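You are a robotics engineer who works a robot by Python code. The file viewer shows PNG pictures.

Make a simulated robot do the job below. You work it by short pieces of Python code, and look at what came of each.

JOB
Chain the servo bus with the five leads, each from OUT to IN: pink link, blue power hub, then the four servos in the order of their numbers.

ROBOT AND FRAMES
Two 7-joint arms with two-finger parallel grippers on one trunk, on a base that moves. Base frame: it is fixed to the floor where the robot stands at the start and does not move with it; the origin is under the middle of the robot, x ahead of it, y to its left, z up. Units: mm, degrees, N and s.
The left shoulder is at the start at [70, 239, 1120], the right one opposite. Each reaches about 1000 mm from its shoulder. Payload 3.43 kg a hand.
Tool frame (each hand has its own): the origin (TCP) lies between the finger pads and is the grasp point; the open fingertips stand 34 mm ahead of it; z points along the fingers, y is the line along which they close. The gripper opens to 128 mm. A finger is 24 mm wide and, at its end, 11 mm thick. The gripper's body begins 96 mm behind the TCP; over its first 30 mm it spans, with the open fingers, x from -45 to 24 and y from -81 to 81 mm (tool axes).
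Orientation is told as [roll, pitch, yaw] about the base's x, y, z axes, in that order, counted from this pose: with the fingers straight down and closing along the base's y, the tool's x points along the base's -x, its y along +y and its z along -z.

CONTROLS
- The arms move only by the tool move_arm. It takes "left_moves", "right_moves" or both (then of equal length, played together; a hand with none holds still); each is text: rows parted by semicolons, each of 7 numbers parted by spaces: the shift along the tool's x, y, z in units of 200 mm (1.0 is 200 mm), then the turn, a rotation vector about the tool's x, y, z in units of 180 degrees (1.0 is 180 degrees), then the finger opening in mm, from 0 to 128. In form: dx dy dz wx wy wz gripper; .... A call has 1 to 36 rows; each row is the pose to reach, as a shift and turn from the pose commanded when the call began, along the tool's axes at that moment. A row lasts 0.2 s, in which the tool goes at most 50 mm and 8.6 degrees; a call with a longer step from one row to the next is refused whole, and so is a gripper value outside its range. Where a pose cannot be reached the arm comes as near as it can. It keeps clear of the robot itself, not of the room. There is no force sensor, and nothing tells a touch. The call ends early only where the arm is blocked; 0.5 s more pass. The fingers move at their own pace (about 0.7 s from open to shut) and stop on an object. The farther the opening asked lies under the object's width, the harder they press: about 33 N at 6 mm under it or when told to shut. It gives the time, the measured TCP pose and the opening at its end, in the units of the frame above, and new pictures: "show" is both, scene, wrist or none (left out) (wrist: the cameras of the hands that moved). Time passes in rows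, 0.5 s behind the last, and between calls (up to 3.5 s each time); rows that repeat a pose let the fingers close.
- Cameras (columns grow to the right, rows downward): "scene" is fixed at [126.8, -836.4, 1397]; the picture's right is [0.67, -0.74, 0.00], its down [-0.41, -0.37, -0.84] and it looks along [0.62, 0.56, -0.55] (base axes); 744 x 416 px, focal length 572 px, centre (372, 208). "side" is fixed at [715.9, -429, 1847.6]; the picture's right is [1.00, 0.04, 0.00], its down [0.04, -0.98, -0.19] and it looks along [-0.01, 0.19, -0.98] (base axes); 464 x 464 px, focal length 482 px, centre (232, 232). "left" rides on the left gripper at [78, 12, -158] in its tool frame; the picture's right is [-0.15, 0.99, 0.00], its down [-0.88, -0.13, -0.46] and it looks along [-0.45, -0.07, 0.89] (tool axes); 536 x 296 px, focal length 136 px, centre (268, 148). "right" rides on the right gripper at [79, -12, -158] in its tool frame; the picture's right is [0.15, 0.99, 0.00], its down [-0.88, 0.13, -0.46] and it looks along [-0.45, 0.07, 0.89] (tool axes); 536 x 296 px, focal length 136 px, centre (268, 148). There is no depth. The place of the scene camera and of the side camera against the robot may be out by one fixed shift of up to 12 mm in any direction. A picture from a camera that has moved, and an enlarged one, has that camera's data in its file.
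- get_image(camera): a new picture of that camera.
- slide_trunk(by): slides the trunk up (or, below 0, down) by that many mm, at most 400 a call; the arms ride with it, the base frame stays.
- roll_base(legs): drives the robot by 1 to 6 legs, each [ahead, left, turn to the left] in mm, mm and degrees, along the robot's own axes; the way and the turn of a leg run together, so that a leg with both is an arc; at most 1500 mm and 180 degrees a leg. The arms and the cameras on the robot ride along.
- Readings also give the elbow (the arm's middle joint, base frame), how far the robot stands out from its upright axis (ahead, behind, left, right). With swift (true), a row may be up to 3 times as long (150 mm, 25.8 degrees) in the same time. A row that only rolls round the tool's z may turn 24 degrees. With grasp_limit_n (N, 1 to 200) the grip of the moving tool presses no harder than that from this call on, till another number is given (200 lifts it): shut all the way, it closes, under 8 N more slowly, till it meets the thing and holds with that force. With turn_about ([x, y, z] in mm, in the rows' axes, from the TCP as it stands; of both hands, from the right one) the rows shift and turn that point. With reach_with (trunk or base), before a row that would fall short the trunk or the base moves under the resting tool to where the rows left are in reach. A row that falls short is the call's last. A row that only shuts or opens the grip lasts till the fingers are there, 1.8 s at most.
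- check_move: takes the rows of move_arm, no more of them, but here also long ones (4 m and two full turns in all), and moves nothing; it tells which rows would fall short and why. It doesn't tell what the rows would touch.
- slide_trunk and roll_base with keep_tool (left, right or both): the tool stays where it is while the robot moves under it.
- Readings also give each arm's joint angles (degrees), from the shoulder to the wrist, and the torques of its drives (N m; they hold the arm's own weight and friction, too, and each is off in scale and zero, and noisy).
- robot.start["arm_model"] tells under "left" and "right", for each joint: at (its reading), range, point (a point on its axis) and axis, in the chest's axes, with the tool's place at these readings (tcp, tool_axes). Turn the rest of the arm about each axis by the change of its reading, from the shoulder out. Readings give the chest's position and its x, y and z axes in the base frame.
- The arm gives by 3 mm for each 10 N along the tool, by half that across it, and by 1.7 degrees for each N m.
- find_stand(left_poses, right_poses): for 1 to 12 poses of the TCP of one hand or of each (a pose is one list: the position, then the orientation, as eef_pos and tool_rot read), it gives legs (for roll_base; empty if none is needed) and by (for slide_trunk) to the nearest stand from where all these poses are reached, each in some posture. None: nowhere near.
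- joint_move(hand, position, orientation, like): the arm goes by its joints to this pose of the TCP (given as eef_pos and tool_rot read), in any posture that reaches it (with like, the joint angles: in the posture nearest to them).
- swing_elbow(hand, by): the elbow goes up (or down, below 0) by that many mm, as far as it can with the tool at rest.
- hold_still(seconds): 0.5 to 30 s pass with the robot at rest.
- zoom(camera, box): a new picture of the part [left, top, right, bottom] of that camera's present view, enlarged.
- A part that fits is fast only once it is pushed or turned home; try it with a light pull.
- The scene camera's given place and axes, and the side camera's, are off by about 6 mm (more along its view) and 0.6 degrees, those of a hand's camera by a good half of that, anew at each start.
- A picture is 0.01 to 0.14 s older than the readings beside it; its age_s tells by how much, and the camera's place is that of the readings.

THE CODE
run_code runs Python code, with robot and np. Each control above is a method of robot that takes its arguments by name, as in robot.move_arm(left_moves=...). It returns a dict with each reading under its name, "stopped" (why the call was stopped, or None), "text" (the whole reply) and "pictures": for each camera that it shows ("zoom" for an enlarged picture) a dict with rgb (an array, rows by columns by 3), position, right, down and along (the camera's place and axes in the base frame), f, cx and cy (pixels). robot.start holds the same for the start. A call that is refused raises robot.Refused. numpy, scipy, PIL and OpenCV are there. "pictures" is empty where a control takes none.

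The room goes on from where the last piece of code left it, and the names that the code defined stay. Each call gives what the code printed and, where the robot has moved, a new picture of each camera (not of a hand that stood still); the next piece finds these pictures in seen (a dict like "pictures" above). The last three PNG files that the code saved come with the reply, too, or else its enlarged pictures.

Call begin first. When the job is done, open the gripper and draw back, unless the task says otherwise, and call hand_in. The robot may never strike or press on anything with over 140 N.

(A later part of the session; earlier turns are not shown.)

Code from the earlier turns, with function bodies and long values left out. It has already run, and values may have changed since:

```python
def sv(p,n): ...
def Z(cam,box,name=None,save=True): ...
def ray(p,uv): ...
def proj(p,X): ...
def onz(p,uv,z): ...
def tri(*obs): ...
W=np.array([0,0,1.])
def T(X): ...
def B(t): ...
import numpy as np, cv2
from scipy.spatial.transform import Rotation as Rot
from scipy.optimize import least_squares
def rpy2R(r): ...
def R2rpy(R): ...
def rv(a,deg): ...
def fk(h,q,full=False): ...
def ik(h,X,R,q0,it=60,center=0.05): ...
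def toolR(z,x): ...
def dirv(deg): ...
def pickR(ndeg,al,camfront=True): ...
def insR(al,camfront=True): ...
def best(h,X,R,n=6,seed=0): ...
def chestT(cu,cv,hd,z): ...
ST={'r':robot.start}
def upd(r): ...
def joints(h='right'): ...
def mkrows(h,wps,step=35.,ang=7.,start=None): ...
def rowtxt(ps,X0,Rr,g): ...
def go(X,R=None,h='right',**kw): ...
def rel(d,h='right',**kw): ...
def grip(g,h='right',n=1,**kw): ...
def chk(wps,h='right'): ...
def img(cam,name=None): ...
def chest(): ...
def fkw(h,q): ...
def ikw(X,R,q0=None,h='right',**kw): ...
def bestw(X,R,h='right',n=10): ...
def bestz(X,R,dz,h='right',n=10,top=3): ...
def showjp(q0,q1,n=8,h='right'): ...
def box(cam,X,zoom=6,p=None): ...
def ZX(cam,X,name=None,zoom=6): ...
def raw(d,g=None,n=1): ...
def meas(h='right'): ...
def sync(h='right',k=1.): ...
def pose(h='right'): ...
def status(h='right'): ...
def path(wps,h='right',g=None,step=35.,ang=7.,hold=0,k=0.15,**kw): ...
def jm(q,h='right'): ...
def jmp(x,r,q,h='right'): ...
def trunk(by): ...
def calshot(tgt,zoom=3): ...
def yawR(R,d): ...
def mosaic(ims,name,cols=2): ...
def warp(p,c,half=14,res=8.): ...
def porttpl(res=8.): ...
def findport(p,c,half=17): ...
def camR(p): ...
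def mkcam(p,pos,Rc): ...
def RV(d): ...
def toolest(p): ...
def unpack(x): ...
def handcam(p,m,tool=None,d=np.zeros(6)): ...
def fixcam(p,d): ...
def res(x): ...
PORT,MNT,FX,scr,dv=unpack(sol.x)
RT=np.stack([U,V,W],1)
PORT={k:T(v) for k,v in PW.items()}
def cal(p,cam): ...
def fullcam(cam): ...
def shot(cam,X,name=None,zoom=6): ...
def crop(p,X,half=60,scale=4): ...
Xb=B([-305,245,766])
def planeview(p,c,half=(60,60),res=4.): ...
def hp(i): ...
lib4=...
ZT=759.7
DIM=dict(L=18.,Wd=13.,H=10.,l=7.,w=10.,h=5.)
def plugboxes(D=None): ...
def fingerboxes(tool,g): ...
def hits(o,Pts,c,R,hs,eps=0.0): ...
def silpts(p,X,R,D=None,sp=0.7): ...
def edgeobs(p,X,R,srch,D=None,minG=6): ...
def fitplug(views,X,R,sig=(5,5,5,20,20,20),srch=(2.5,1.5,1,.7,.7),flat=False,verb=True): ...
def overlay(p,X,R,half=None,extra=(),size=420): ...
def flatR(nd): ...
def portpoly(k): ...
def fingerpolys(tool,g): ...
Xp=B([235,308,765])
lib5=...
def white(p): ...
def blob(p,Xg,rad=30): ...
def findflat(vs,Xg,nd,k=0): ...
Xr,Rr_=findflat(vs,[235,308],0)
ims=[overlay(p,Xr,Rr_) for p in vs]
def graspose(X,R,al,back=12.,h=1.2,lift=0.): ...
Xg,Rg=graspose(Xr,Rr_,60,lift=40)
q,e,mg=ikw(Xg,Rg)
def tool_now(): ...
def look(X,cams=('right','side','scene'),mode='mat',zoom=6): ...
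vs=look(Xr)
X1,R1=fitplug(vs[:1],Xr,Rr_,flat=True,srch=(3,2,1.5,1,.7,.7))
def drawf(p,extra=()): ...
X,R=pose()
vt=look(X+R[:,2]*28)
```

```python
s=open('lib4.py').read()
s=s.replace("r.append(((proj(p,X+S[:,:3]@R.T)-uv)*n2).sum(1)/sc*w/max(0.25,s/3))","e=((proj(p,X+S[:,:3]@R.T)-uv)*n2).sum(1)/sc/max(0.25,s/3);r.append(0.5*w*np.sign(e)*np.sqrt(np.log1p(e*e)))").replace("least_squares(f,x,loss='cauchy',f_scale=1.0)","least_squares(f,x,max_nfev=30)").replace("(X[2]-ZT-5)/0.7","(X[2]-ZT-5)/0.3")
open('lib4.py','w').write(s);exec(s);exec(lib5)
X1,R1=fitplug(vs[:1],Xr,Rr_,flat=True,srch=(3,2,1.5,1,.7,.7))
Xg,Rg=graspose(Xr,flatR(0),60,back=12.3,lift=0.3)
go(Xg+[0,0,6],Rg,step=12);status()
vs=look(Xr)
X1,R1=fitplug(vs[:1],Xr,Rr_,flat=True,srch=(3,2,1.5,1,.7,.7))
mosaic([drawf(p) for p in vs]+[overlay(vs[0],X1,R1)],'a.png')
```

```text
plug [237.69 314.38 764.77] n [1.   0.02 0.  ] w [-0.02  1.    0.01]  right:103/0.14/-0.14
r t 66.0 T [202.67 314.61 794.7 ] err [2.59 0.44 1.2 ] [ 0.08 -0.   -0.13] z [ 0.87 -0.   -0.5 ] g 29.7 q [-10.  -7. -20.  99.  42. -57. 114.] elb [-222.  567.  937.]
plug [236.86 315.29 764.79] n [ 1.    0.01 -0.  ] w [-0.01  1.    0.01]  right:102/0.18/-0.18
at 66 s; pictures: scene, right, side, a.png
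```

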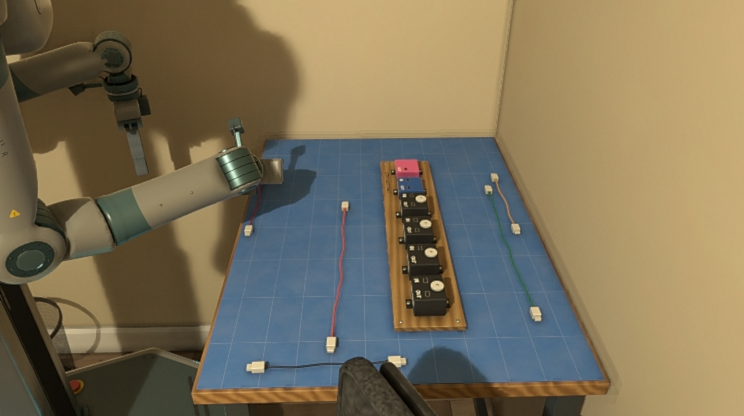

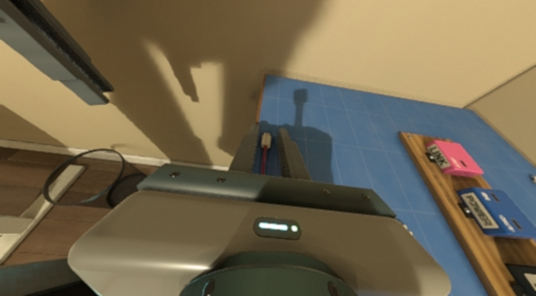

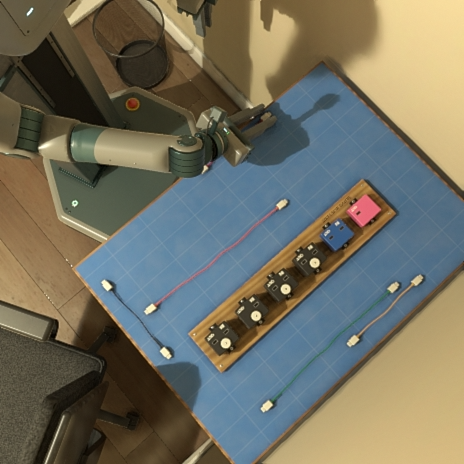

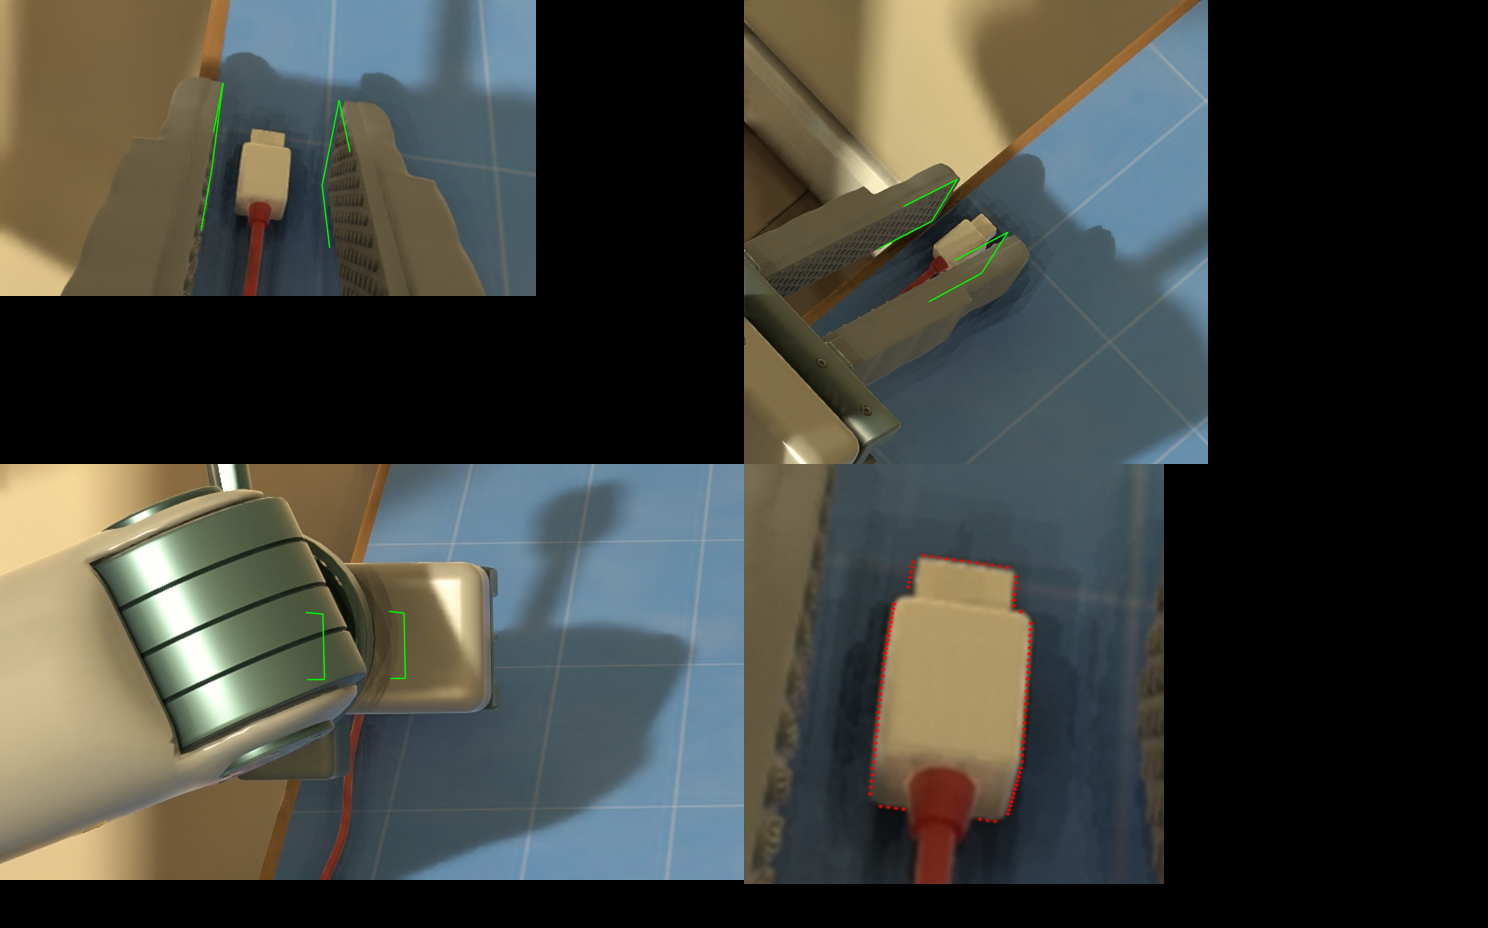

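```python
go(Xg+RT@[-0.5,0.3,0],Rg,step=3);status()
grip(16);grip(0);status()
vs0=look(Xr)
rel([-3,0,25],step=8);status()
Xe=Xr+RT@[-3,0,25]
vs=look(Xe)
X1,R1=fitplug(vs[:2],Xe,Rr_,sig=(2,.5,2,3,10,3),srch=(2,1.5,1,.7,.7))
mosaic([overlay(p,Xr,Rr_) for p in vs0[:2]]+[overlay(p,X1,R1) for p in vs[:2]],'a.png')
```

```text
r t 67.0 T [201.93 314.71 788.52] err [ 1.24 -0.7   0.18] [ 0.04 -0.   -0.2 ] z [ 0.87 -0.   -0.5 ] g 29.7 q [-10.  -7. -19.  98.  43. -56. 113.] elb [-224.  569.  938.]
r t 68.2 T [201.93 314.71 788.52] err [ 0.68 -1.   -0.52] [ 0.09  0.2  -0.02] z [ 0.87 -0.   -0.5 ] g 12.1 q [-10.  -7. -19.  98.  43. -56. 114.] elb [-225.  568.  937.]
r t 69.5 T [198.6  314.67 813.58] err [-1.88 -0.2   0.32] [ 0.08  0.17 -0.02] z [ 0.87 -0.   -0.5 ] g 12.1 q [-11.  -7. -19. 103.  41. -60. 117.] elb [-224.  572.  938.]
plug [235.28 314.46 788.48] n [ 1.   -0.01  0.01] w [ 0.01  1.   -0.01]  right:13/0.03/0.03 side:28/0.07/0.01
at 70 s; pictures: scene, right, side, a.png
```

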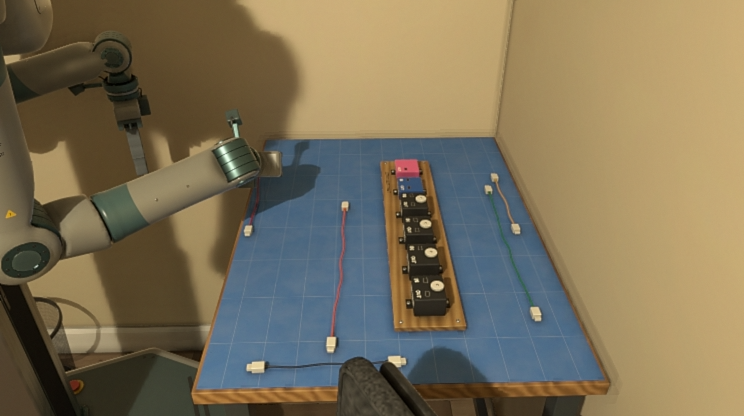

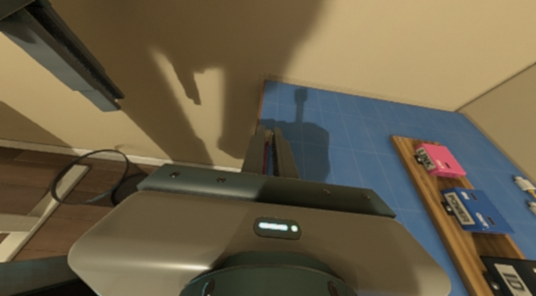

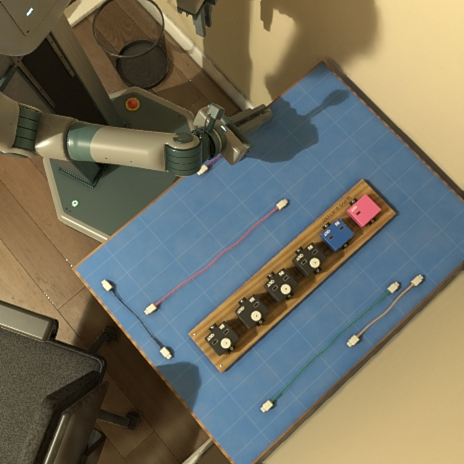

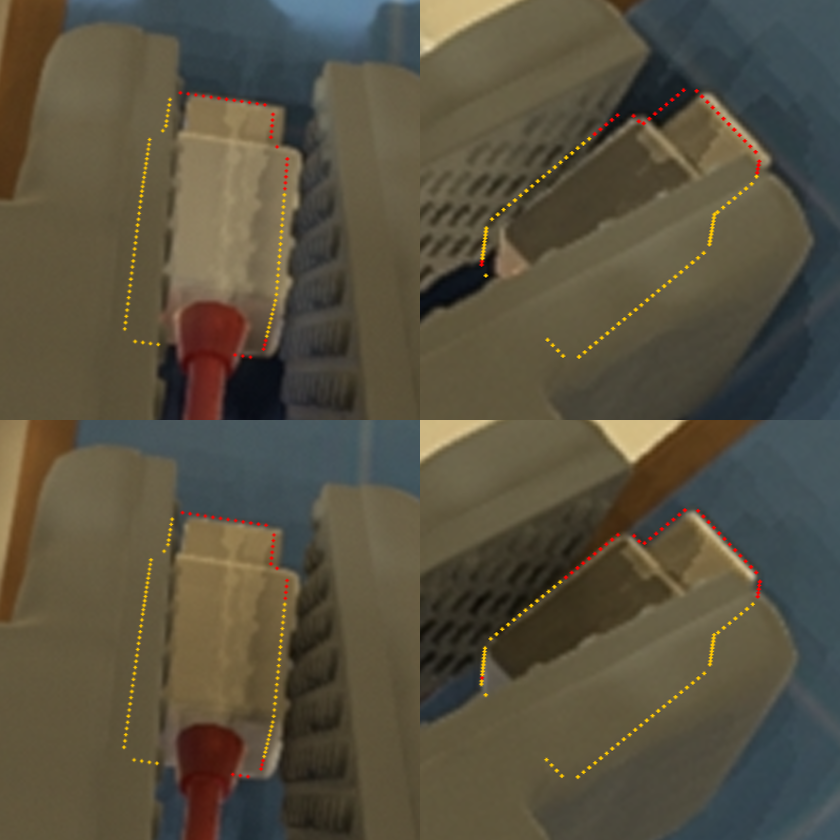

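```python
Xt,Rt=vs[0]['tl']
HOLD=(Rt.T@(X1-Xt),Rt.T@R1);print(HOLD)
def toolfor(Xp,Rp,H=None):
    t,Rh=H or HOLD;R=Rp@Rh.T;return Xp-R@t,R
def plugnow():
    X,R=pose();return X+R@HOLD[0],R@HOLD[1]
def downR(topdir,tilt=0):
    """plug nose down; its top face (camera side) looks along topdir"""
    e2=dirv(topdir);n=-W;R=np.stack([n,np.cross(e2,n),e2],1);return R@rv([0,1,0],-tilt)
wps=[toolfor(B([150,250,880]),downR(10,70)),toolfor(B([90,170,930]),downR(40,35)),toolfor(B([90,130,940]),downR(90))]
chk(wps)
for w in wps: print(T(w[0]),ikw(*w))
```

```text
(array([-3.45, -0.23, 44.79]), array([[ 0.51,  0.  ,  0.86],
       [ 0.01, -1.  , -0.01],
       [ 0.86,  0.01, -0.51]]))
every row is in reach
[124.82 244.68 916.81] (array([ 11.96,  11.6 , -30.57, 117.57,  43.31, -89.09, 147.01]), np.float64(4.3279074035482747e-13), np.float64(24.98635221500561))
[ 90.59 169.37 974.91] (array([ 62.13,  23.43, -77.51, 107.14,  68.75, -94.26, 151.48]), np.float64(4.0385503359670243e-13), np.float64(20.520959384994427))
[ 90.86 155.8  976.76] (array([  58.72,   17.  ,  -85.75,  117.27,   32.63, -112.47,  111.37]), np.float64(5.018931330064257e-13), np.float64(2.534627727633037))
at 70 s; pictures: scene, side
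```

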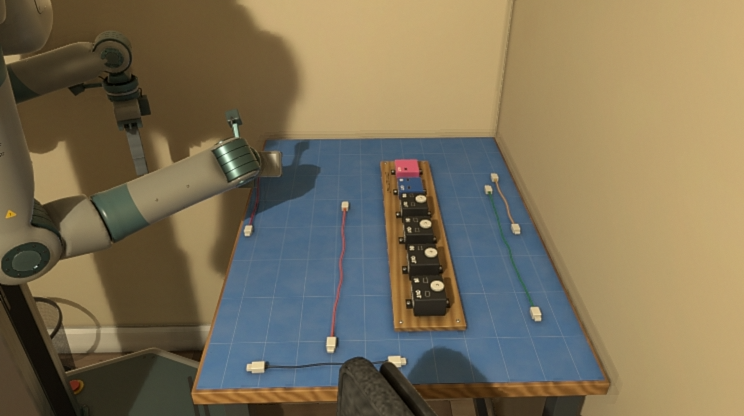

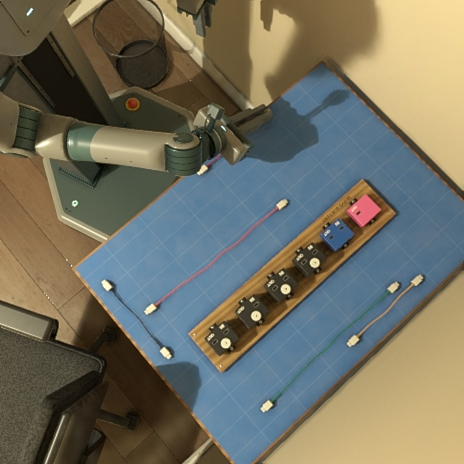

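```python
print(ikw(*toolfor(B(PORT['L_out']),downR(90)),[30,-12,-41,66,-29,-77,67]))
wps=[toolfor(B([170,270,870]),downR(10,70)),toolfor(B([150,170,905]),downR(40,35)),toolfor(B([170,90,900]),downR(90))]
chk(wps)
path(wps[:1],step=20,ang=5);status();a=shot('scene',B([100,250,830]),zoom=2.5)
path(wps[1:2],step=20,ang=5);status();b=shot('scene',B([120,170,860]),zoom=2.5)
path(wps[2:],step=20,ang=5);status();c=shot('scene',B([150,90,860]),zoom=3);d=shot('side',B([150,90,860]),zoom=3)
mosaic([p['rgb'] for p in (a,b,c,d)],'a.png')
```

```text
(array([ 39.85,  -6.09, -54.06,  61.42,  -1.11, -82.52,  73.12]), np.float64(3.377459369762325e-13), np.float64(16.91128944228724))
every row is in reach
r t 71.4 T [144.83 265.08 906.8 ] err [ 0.05  2.23 -0.1 ] [-0.06 -0.05  0.16] z [ 0.62  0.12 -0.77] g 12.1 q [  4.  -3. -21. 118.  32. -98. 134.] elb [-210.  461.  938.]
r t 74.3 T [150.68 169.31 949.71] err [ 0.54 -0.31 -1.11] [ 0.02 -0.03 -0.04] z [ 0.05  0.06 -1.  ] g 12.1 q [  47.   10.  -58.   98.   51. -109.  140.] elb [-183.  187. 1082.]
r t 77.4 T [170.94 115.48 936.83] err [ 0.45 -1.77  0.37] [ 0.04 -0.23 -0.07] z [-0.01 -0.51 -0.86] g 12.1 q [  64.    9.  -93.   98.   35. -100.  111.] elb [-149.  135. 1171.]
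at 77 s; pictures: scene, right, side, a.png
```

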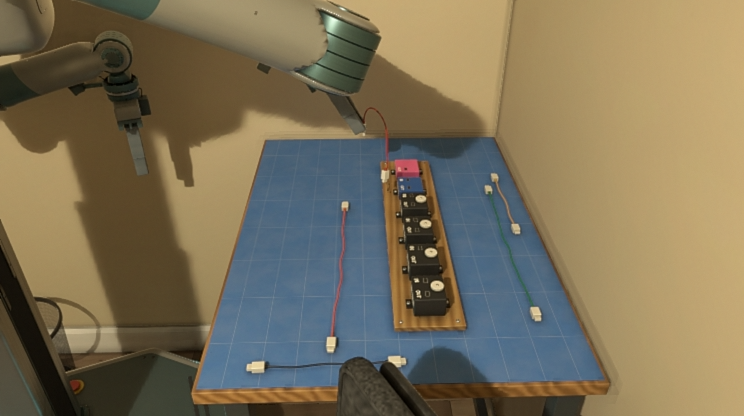

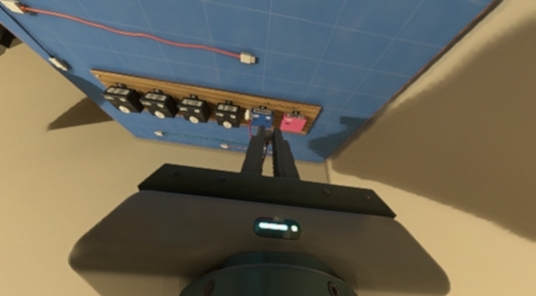

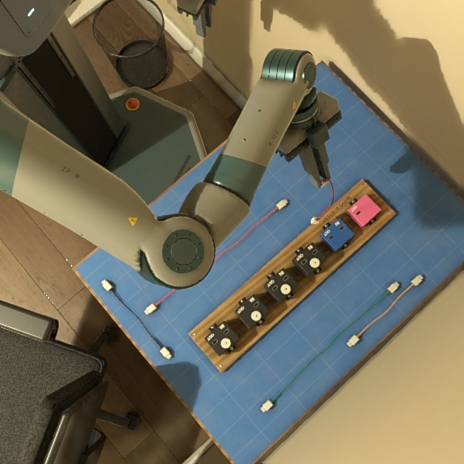

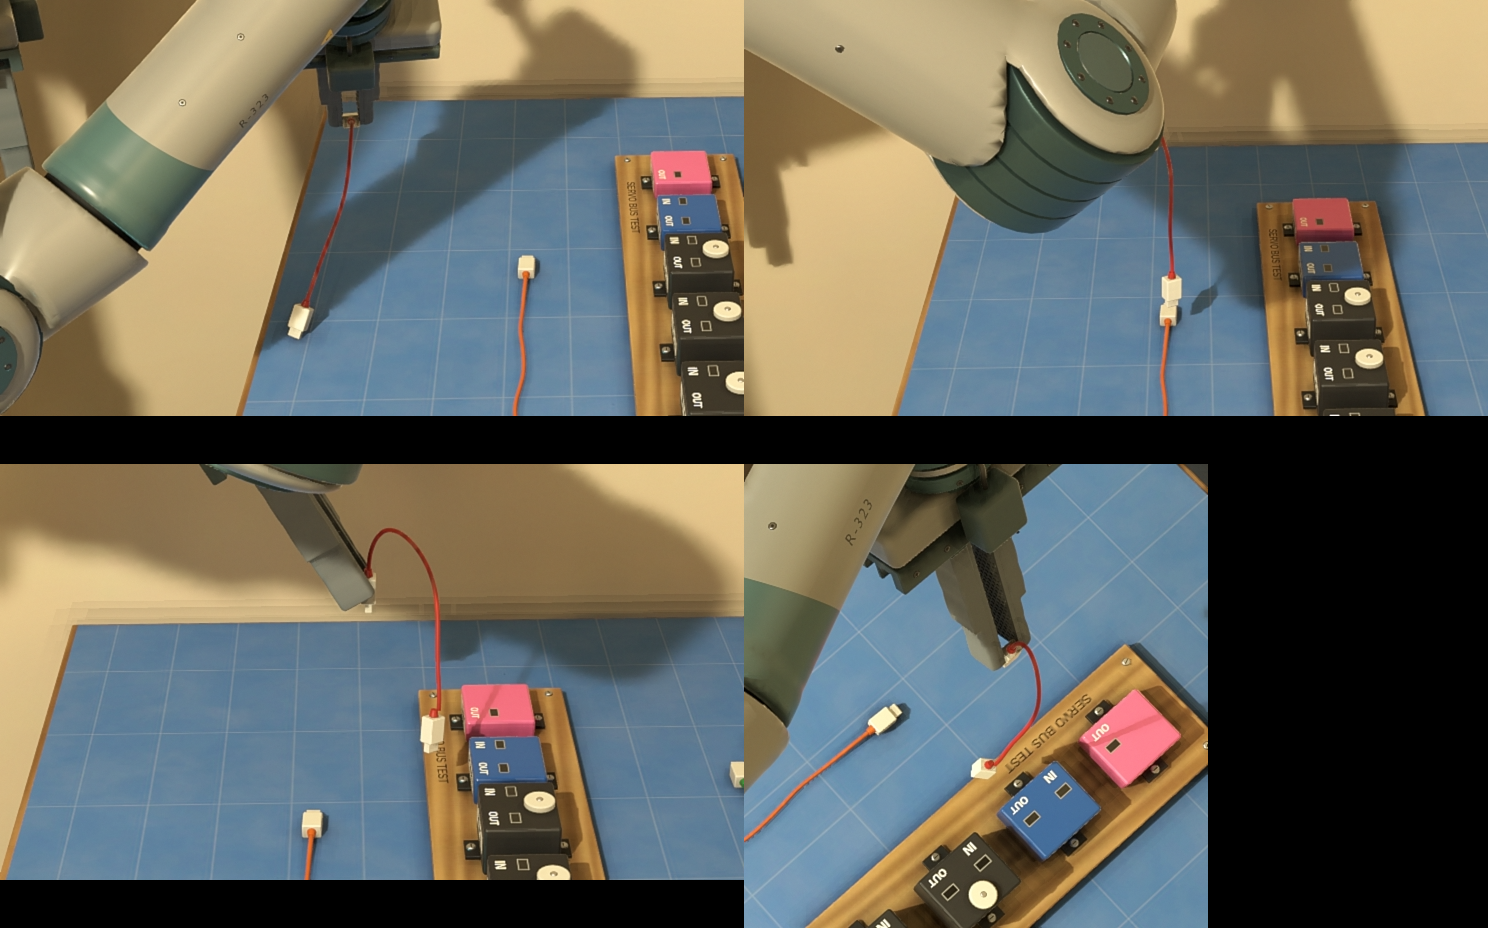

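```python
X2,e=tri((c,(433-0,730-464)),(d,(984-744,768-464)));print(T(X2),e,T(plugnow()[0]))
upd(robot.hold_still(seconds=4))
vs=look(X2)
ims=[crop(p,X2,70,3)['rgb'] for p in vs]
Xp,Rp=plugnow();v1=look(Xp)
X1,R1=fitplug(v1,Xp,Rp,sig=(2,1,2,2,10,2),srch=(2,1.5,1,.7,.7))
mosaic(ims+[overlay(p,X1,R1) for p in v1],'a.png',3)
```

```text
[127.87  49.43 828.26] [0.05 0.05] [170.1   89.69 900.06]
plug [171.43  90.76 900.39] n [-0.01  0.01 -1.  ] w [-1.    0.01  0.01]  right:18/0.07/0.03 side:52/0.06/-0.05 scene:34/0.05/0.03
at 83 s; pictures: scene, side, a.png
```

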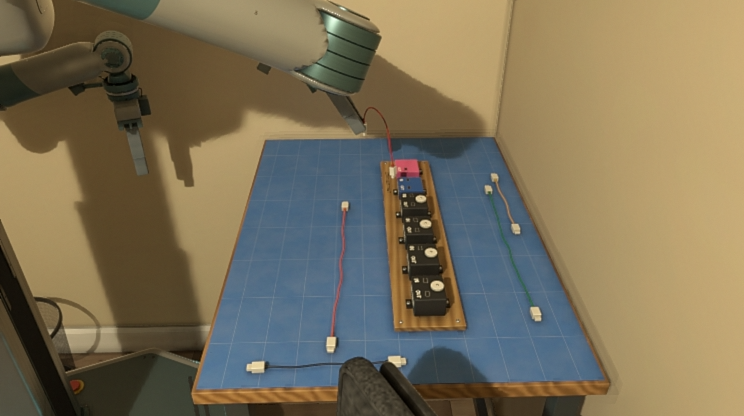

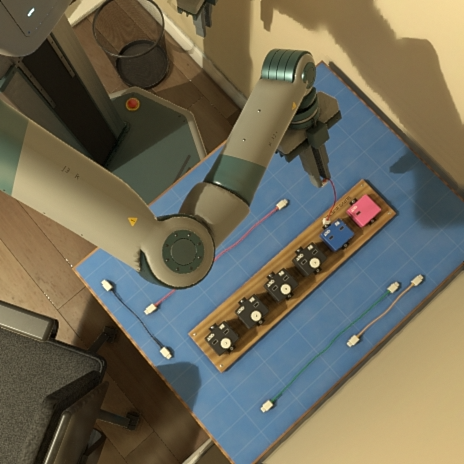

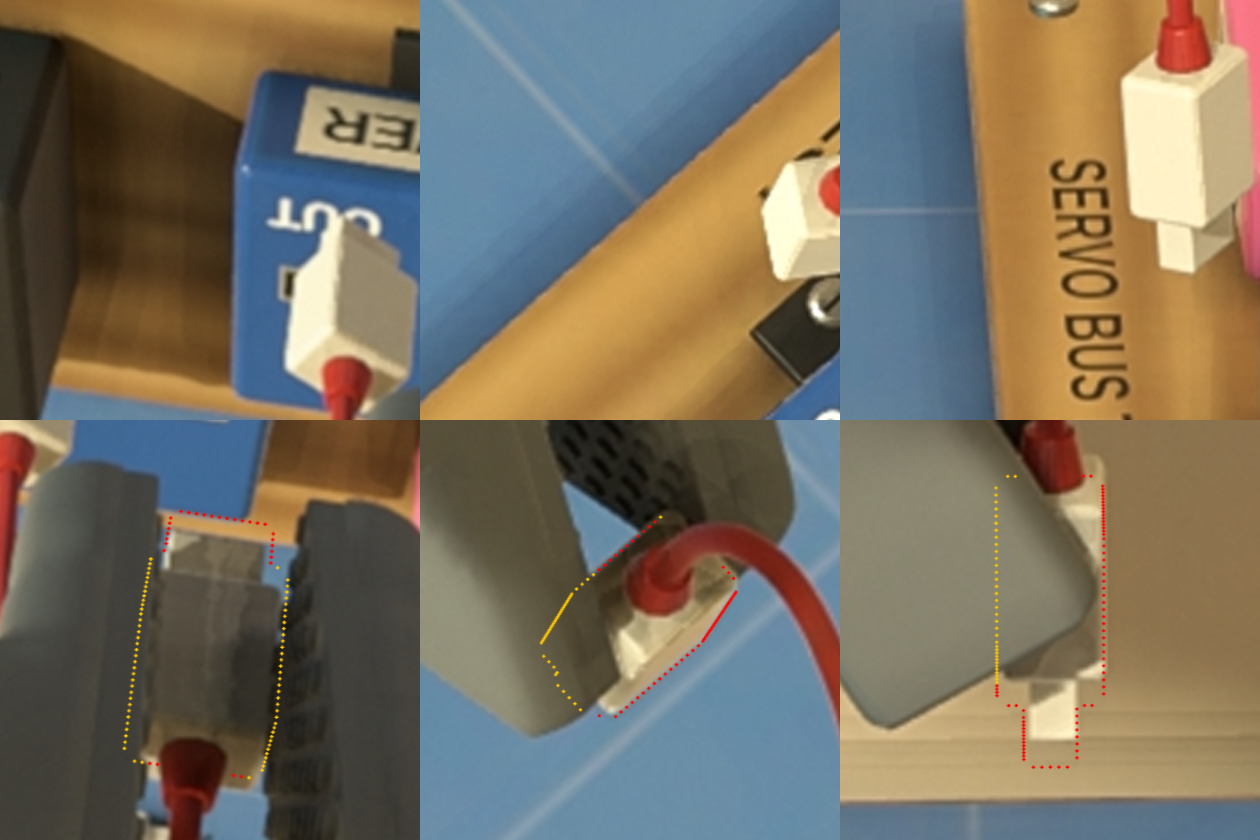

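```python
def fingerwire(tool,g):
    X,R=tool;o=fingerpolys(tool,g)
    o+=[[X+R@[x,s*(g/2+11),z] for x,z in [(12,10),(12,34),(-12,34),(-12,10)]] for s in (1,-1)]
    return o
status()
mosaic([overlay(p,Xp,Rp,half=28,extra=fingerwire(p['tl'],p['g']),size=500) for p in v1],'a.png',3)
```

```text
r t 83.0 T [170.94 115.48 936.83] err [ 0.52 -1.98  0.47] [-0.16 -0.32  0.18] z [-0.01 -0.51 -0.86] g 12.1 q [  64.    9.  -93.   98.   35. -100.  111.] elb [-149.  135. 1171.]
at 83 s; pictures: a.png
```

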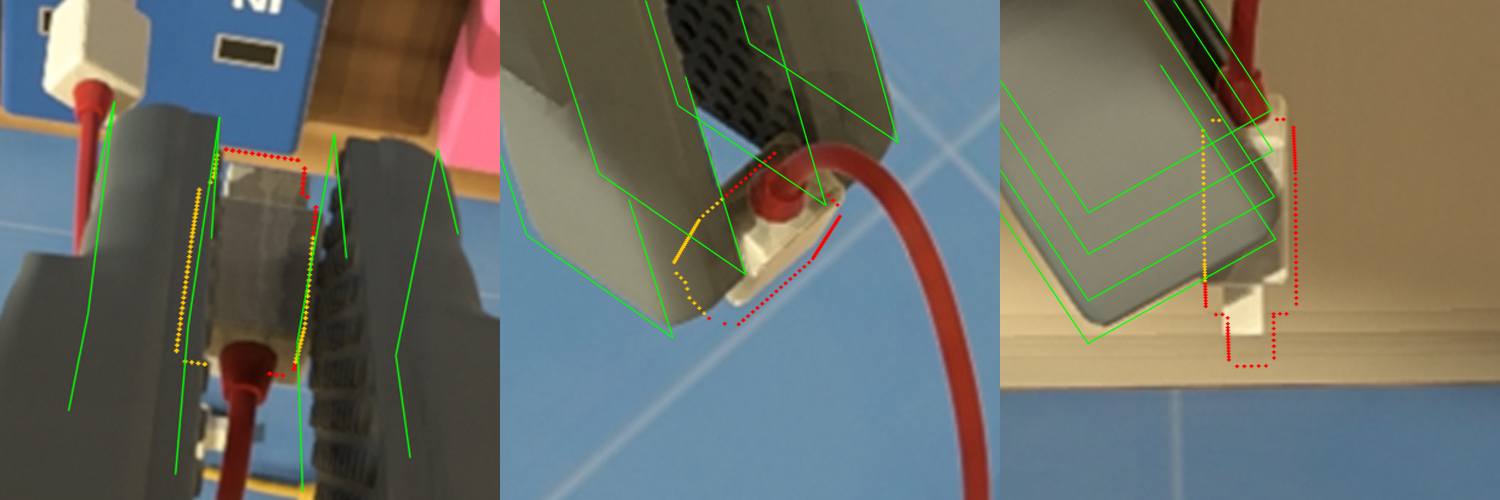

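```python
def toolview(p,c=(-3,0,40),half=18,res=14):
    """hand picture resampled on a fixed window in the tool frame"""
    X,R=p['tl'];q=handcam(dict(f=1.,cx=0.,cy=0.),MNT,(np.zeros(3),np.eye(3)))
    c=np.array(c,float);d=(c-q['position'])@q['along']
    a=(np.arange(2*half*res)-half*res+.5)/res;xx,yy=np.meshgrid(a,a)
    Pt=c+xx[...,None]*q['right']+yy[...,None]*q['down']
    m=proj(p,X+Pt@R.T).astype(np.float32)-0.5
    return cv2.remap(p['rgb'],m[...,0],m[...,1],cv2.INTER_CUBIC)
def gain(i,g=1.6): return np.clip(i.astype(float)*g,0,255).astype(np.uint8)
ims=[gain(toolview(p)) for p in (vs0[0],v1[0])]
for i in ims:
    for y in range(0,504,56): cv2.line(i,(0,y),(503,y),(0,255,0),1)
mosaic(ims,'a.png')
```

```text
at 83 s; pictures: a.png
```

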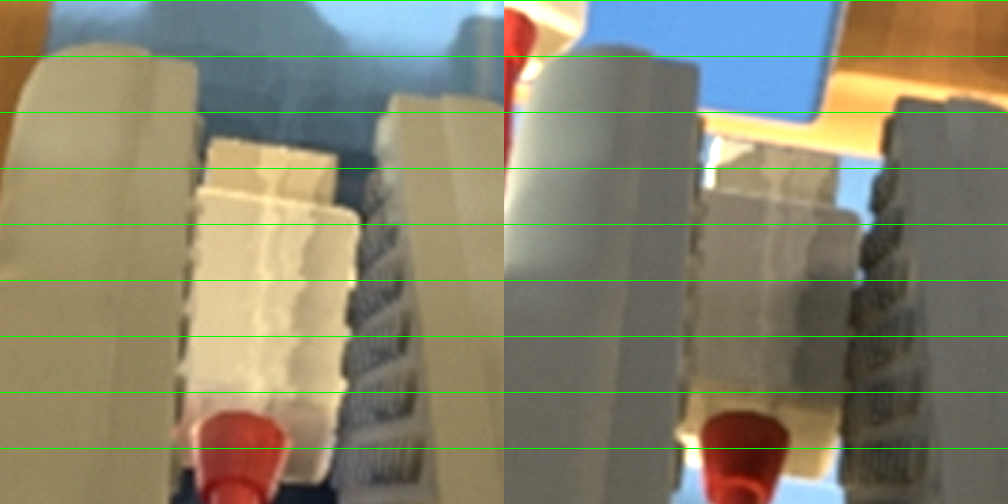

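```python
Xt,Rt=pose();Xp,Rp=plugnow()
HOLD=(Rt.T@(Xp+RT@[0,0.8,2.2]-Xt),HOLD[1]);print(HOLD[0])
D90=downR(90)
wps=[toolfor(B([215,-20,900]),D90),toolfor(B([215,-85,865]),D90)]
chk(wps)
path(wps,step=15);status()
upd(robot.hold_still(seconds=6))
a=shot('scene',B([215,-100,830]),zoom=4);b=shot('side',B([215,-100,830]),zoom=4)
mosaic([a['rgb'],b['rgb']],'a.png')
```

```text
[-3.89 -0.26 42.48]
every row is in reach
r t 86.0 T [215.6  -59.87 899.75] err [-1.5   0.75  1.05] [-0.13 -0.31  0.14] z [-0.01 -0.51 -0.86] g 12.1 q [ 66.   2. -90.  59.  38. -75.  89.] elb [-103.  144. 1190.]
at 92 s; pictures: scene, right, side, a.png
```

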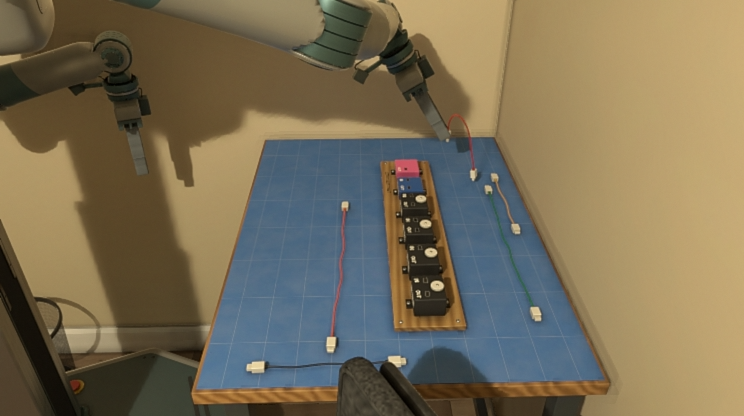

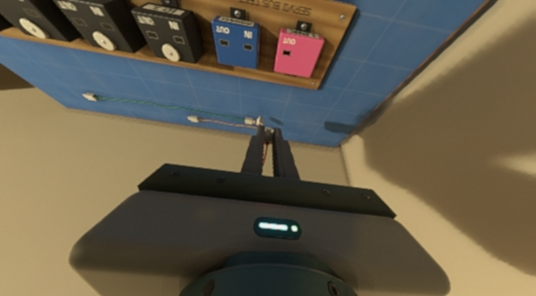

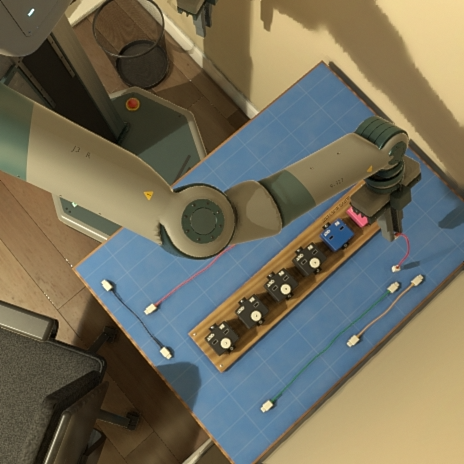

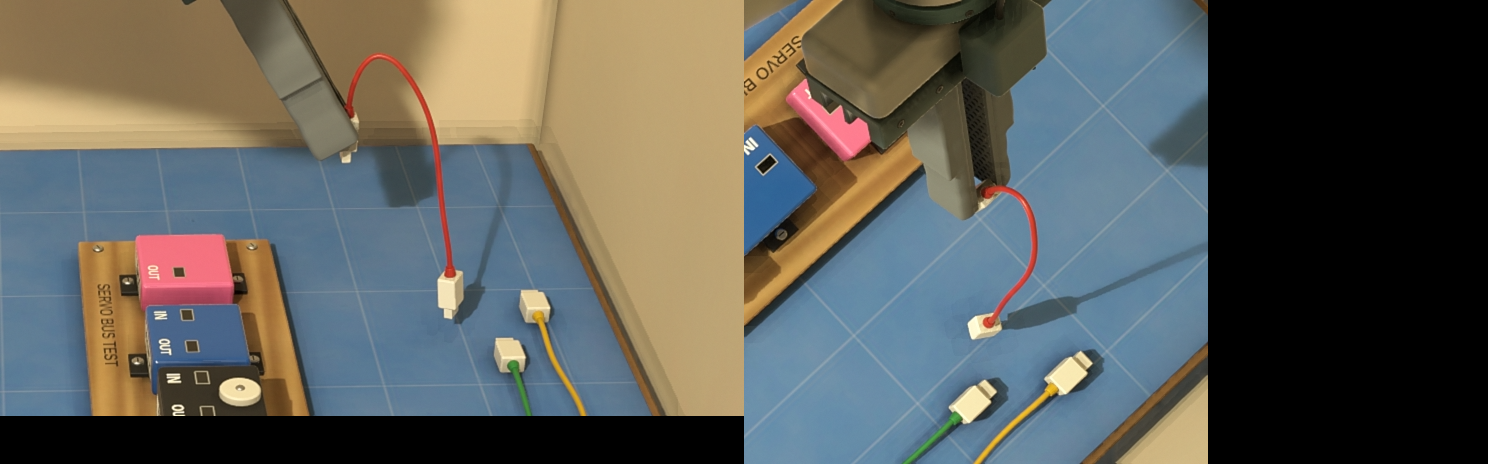

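```python
wps=[toolfor(B([222,-80,850]),D90),toolfor(B([232,-50,835]),D90),toolfor(B([230,-15,820]),D90),toolfor(B(PORT['L_out']+[0,0,20]),D90)]
path(wps,step=6);status()
a=shot('scene',B([215,-70,800]),zoom=4);b=shot('side',B([215,-70,800]),zoom=4)
mosaic([a['rgb'],b['rgb']],'a.png')
```

```text
r t 96.5 T [224.42  24.87 842.5 ] err [ 2.6  -0.69  1.3 ] [-0.05  0.2   0.09] z [-0.01 -0.51 -0.86] g 12.1 q [ 60.   0. -93.  64.  32. -78.  98.] elb [ -94.  174. 1148.]
at 96 s; pictures: scene, right, side, a.png
```

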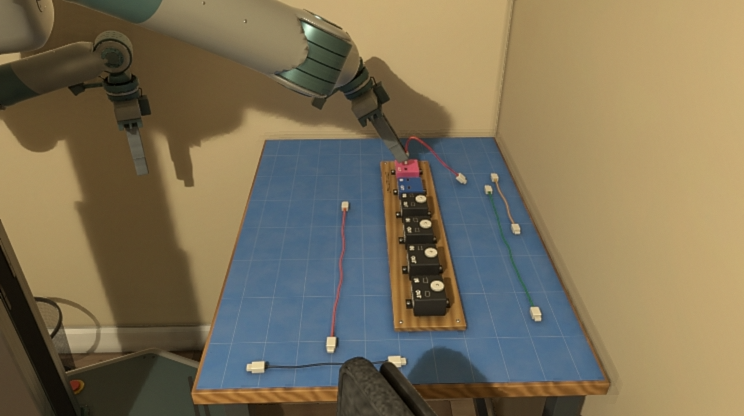

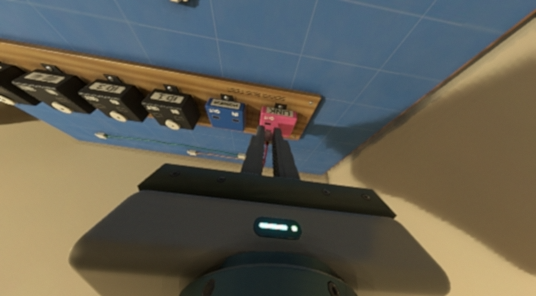

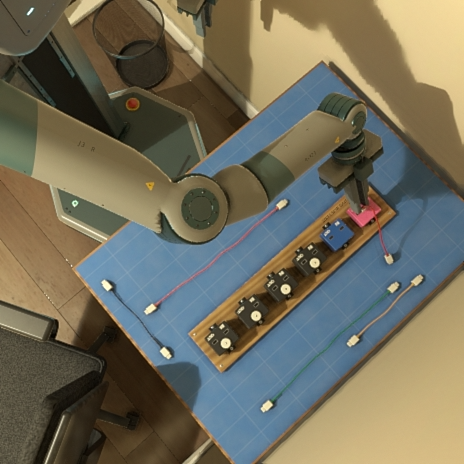

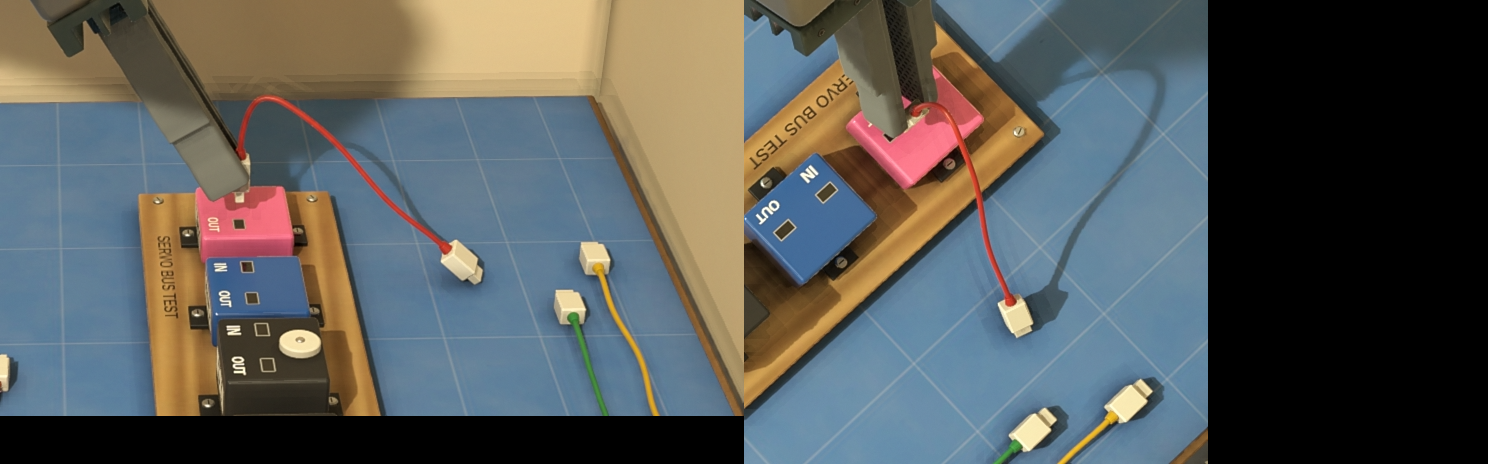

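```python
lib6=r'''
def lockhand(p,ks=None,verb=True,thr=0.6):
    """refine the tool pose of a hand picture from the ports seen in it"""
    ob=[];h,w=p['rgb'].shape[:2]
    for k in (ks or PORT):
        c=PORT[k];uv=proj(p,B(c))
        if 25<uv[0]<w-25 and 12<uv[1]<h-12:
            Pw=np.array(portpoly(k))
            if any(hits(p['position'],Pw,*b).any() for b in p.get('occ',[])): continue
            uv,s,d=findport(p,c,11)
            if s>thr: ob.append((k,uv,s))
    if not ob: print('no ports');return p
    X,R=p['tl']
    def f(d):
        q=handcam(p,MNT,(X,R),d)
        return np.concatenate([d/np.array([.7,.7,.7,.1,.1,.1])]+[(proj(q,B(PORT[k]))-uv)/0.3 for k,uv,s in ob])
    d=least_squares(f,np.zeros(6)).x
    q=handcam(p,MNT,(X,R),d);q['tl']=(X+d[:3],RV(d[3:])@R);q['occ']=fingerboxes(q['tl'],p['g'])
    if verb: print('lock',[(k,round(float(s),2)) for k,uv,s in ob],'tool-cmd',(q['tl'][0]-pose()[0])@RT,'res',np.abs(f(d)[6:]).max().round(2)*.3)
    return q
def hover(k,mode='log',zoom=6):
    Xp,Rp=plugnow();vs=look(Xp,mode=mode,zoom=zoom);vs[0]=lockhand(vs[0])
    for p in vs[1:]: p['tl']=vs[0]['tl'];p['occ']=vs[0]['occ']
    X,R=vs[0]['tl'];return vs,X+R@HOLD[0],R@HOLD[1]
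def show3(vs,X,R,k=None,half=17,name='a.png',size=500):
    ims=[overlay(p,X,R,half=half,extra=[portpoly(k)] if k else [],size=size) for p in vs]
    mosaic(ims,name,3)
'''
open('lib6.py','w').write(lib6);exec(lib6)
go(*toolfor(B(PORT['L_out']+[0,0,11]),D90),step=4);status()
vs,Xp,Rp=hover('L_out');print(T(Xp)-PORT['L_out'])
show3(vs,Xp,Rp,'L_out')
X1,R1=fitplug(vs,Xp,Rp,sig=(2,1,2,1,1,2),srch=(1.5,1,.7,.7));print(T(X1)-PORT['L_out'])
show3(vs,X1,R1,'L_out',name='b.png')
```

```text
r t 97.6 T [223.98  25.02 833.34] err [0.12 0.15 0.36] [-0.05  0.2   0.09] z [-0.01 -0.51 -0.86] g 12.1 q [ 60.  -0. -94.  64.  33. -78.  99.] elb [ -92.  173. 1146.]
lock [('H_in', 0.9)] tool-cmd [ 0.79 -0.75  0.96] res 0.027
[ 0.77 -0.75 12.04]
plug [224.71   0.92 799.53] n [-0.   -0.01 -1.  ] w [-1.    0.01  0.  ]  right:21/0.05/0.05 side:52/0.11/-0.02 scene:61/0.06/-0.02
[ 1.61  0.92 11.82]
at 98 s; pictures: scene, right, side, a.png, b.png
```

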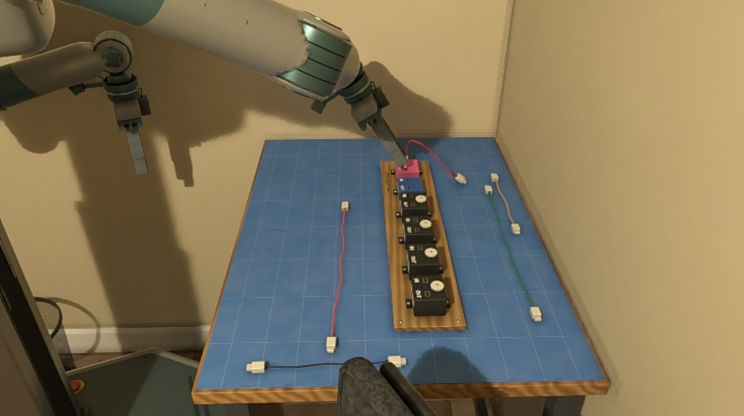

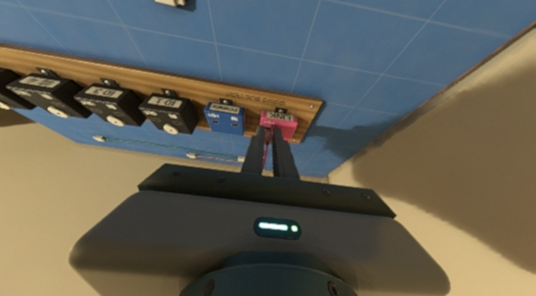

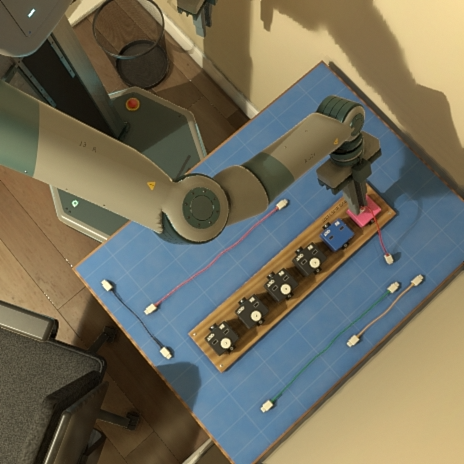

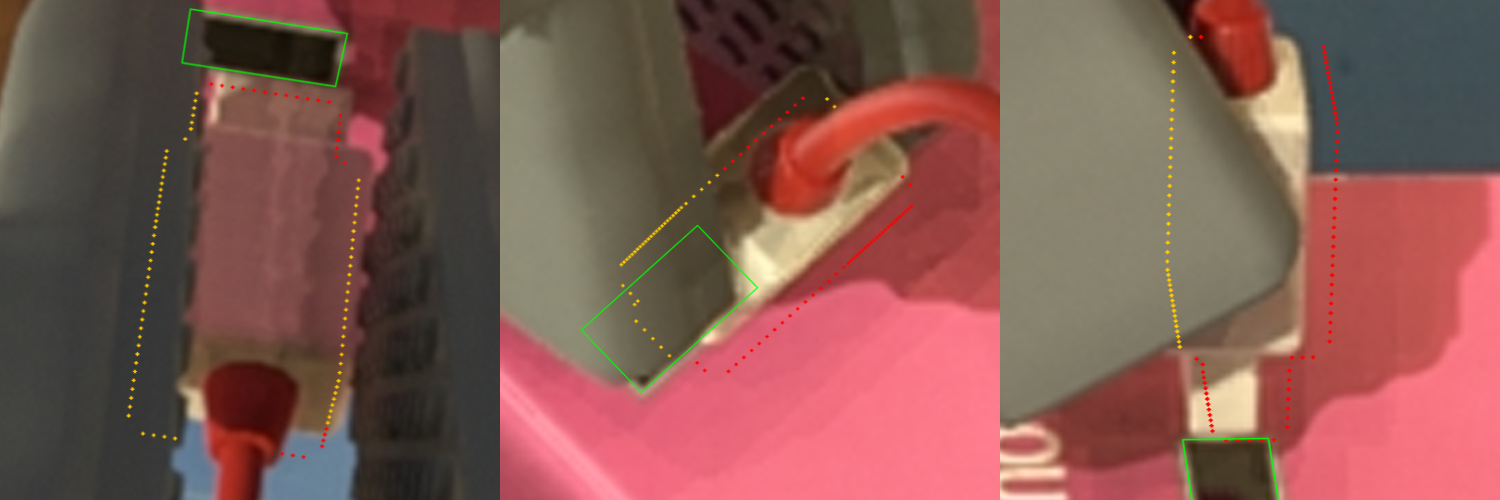

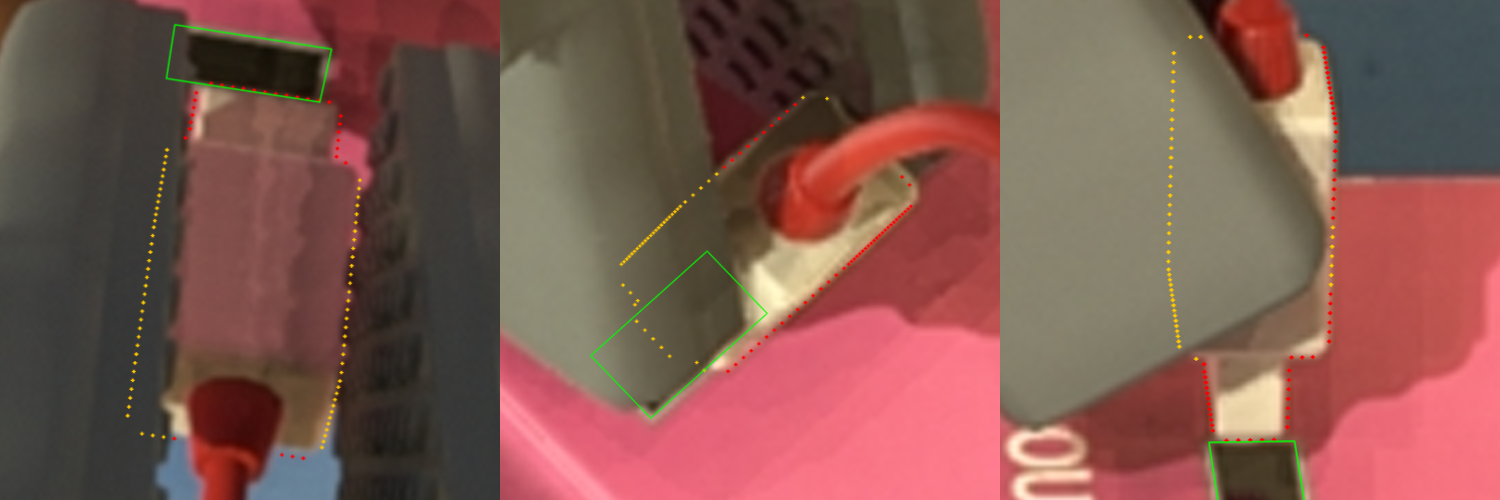

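```python
def sethold(X1,R1):
    global HOLD
    X,R=pose();HOLD=(R.T@(X1-X),R.T@R1)
def measure(k,fitrot=(1,1,2),mode='log',use=(0,1,2),name='a.png',srch=(1.5,1,.7,.7)):
    vs,_,_=hover(k,mode);Xp,Rp=plugnow()
    X1,R1=fitplug([vs[i] for i in use],Xp,Rp,sig=(2,1.5,2)+tuple(fitrot),srch=srch);print('offset',T(X1)-PORT[k],'tip',T(X1+7*R1[:,0])-PORT[k])
    show3(vs,X1,R1,k,name=name);ST['vs']=vs;return X1,R1
def aim(k,h,Rp=None,step=3,**kw):
    go(*toolfor(B(PORT[k]+[0,0,h]),D90 if Rp is None else Rp),step=step,k=0,**kw)
sethold(X1,R1);aim('L_out',9)
X1,R1=measure('L_out');status()
```

```text
lock [('H_in', 0.89)] tool-cmd [ 0.27 -0.12  1.08] res 0.03
plug [222.44   0.27 796.66] n [-0.01 -0.01 -1.  ] w [-1.    0.01  0.01]  right:28/0.06/0.02 side:51/0.13/-0.03 scene:62/0.07/-0.01
offset [-0.65  0.27  8.95] tip [-0.75  0.22  1.95]
r t 99.3 T [222.17  23.93 830.63] err [0.67 0.92 0.97] [-0.32  0.28 -0.28] z [-0.01 -0.51 -0.86] g 12.1 q [ 60.   0. -94.  64.  33. -77.  99.] elb [ -95.  174. 1144.]
at 99 s; pictures: scene, side, a.png
```

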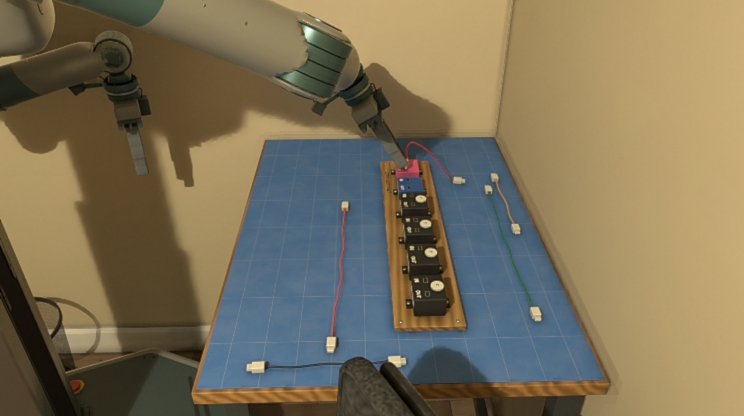

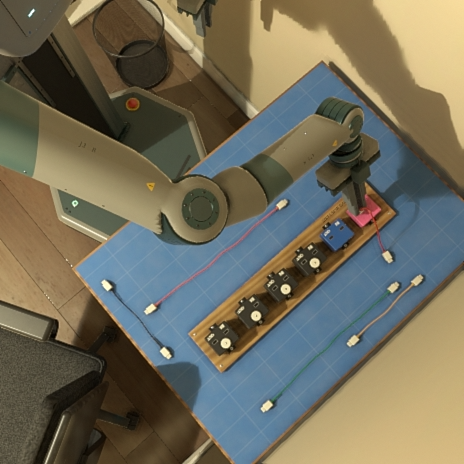

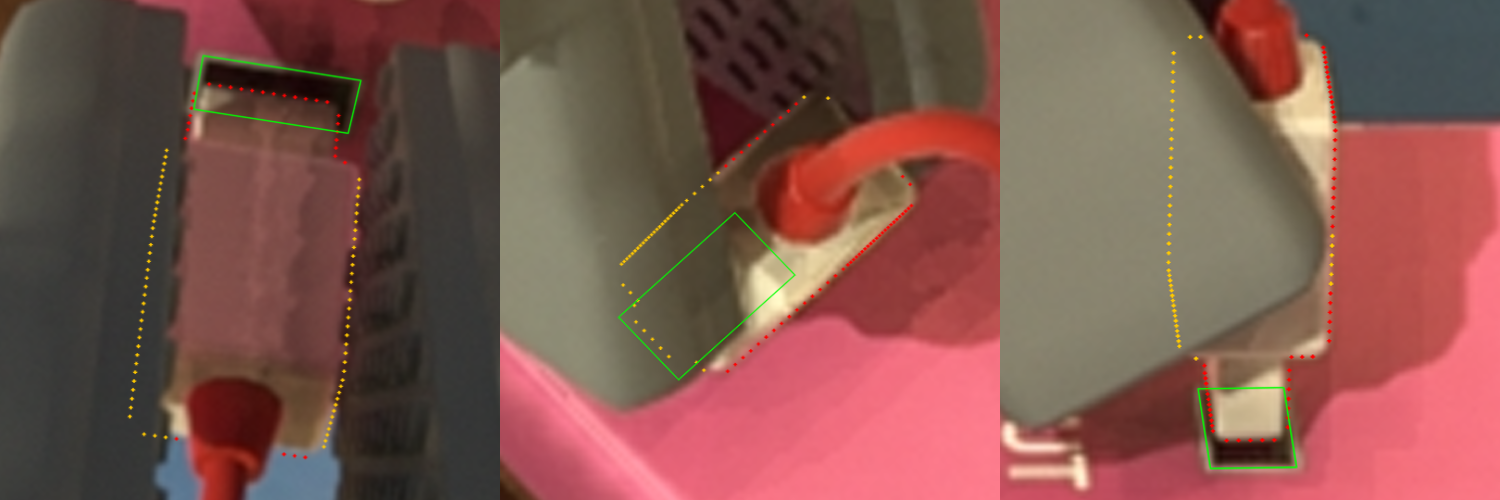

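```python
sethold(X1,R1);aim('L_out',7.8)
X1,R1=measure('L_out');status()
off=T(X1+7*R1[:,0])-PORT['L_out']
if np.abs(off[:2]).max()<0.45:
    rel([-off[0]*.7,-off[1]*.7,-1],k=0);rel([0,0,-3],step=1,k=0)
    X1,R1=measure('L_out',name='b.png');status()
```

```text
lock [('H_in', 0.9)] tool-cmd [ 0.53 -0.39  0.98] res 0.021
plug [223.75  -0.2  795.5 ] n [-0.  0. -1.] w [-1.    0.01  0.  ]  right:26/0.10/-0.04 side:51/0.06/-0.04 scene:59/0.06/-0.02
offset [ 0.65 -0.2   7.79] tip [ 0.63 -0.2   0.79]
r t 99.9 T [222.15  23.46 829.62] err [0.78 0.33 0.78] [-0.06  0.12 -0.12] z [ 0.01 -0.5  -0.87] g 12.1 q [ 60.   1. -94.  65.  33. -76.  98.] elb [ -99.  174. 1140.]
at 100 s; pictures: scene, side, a.png
```

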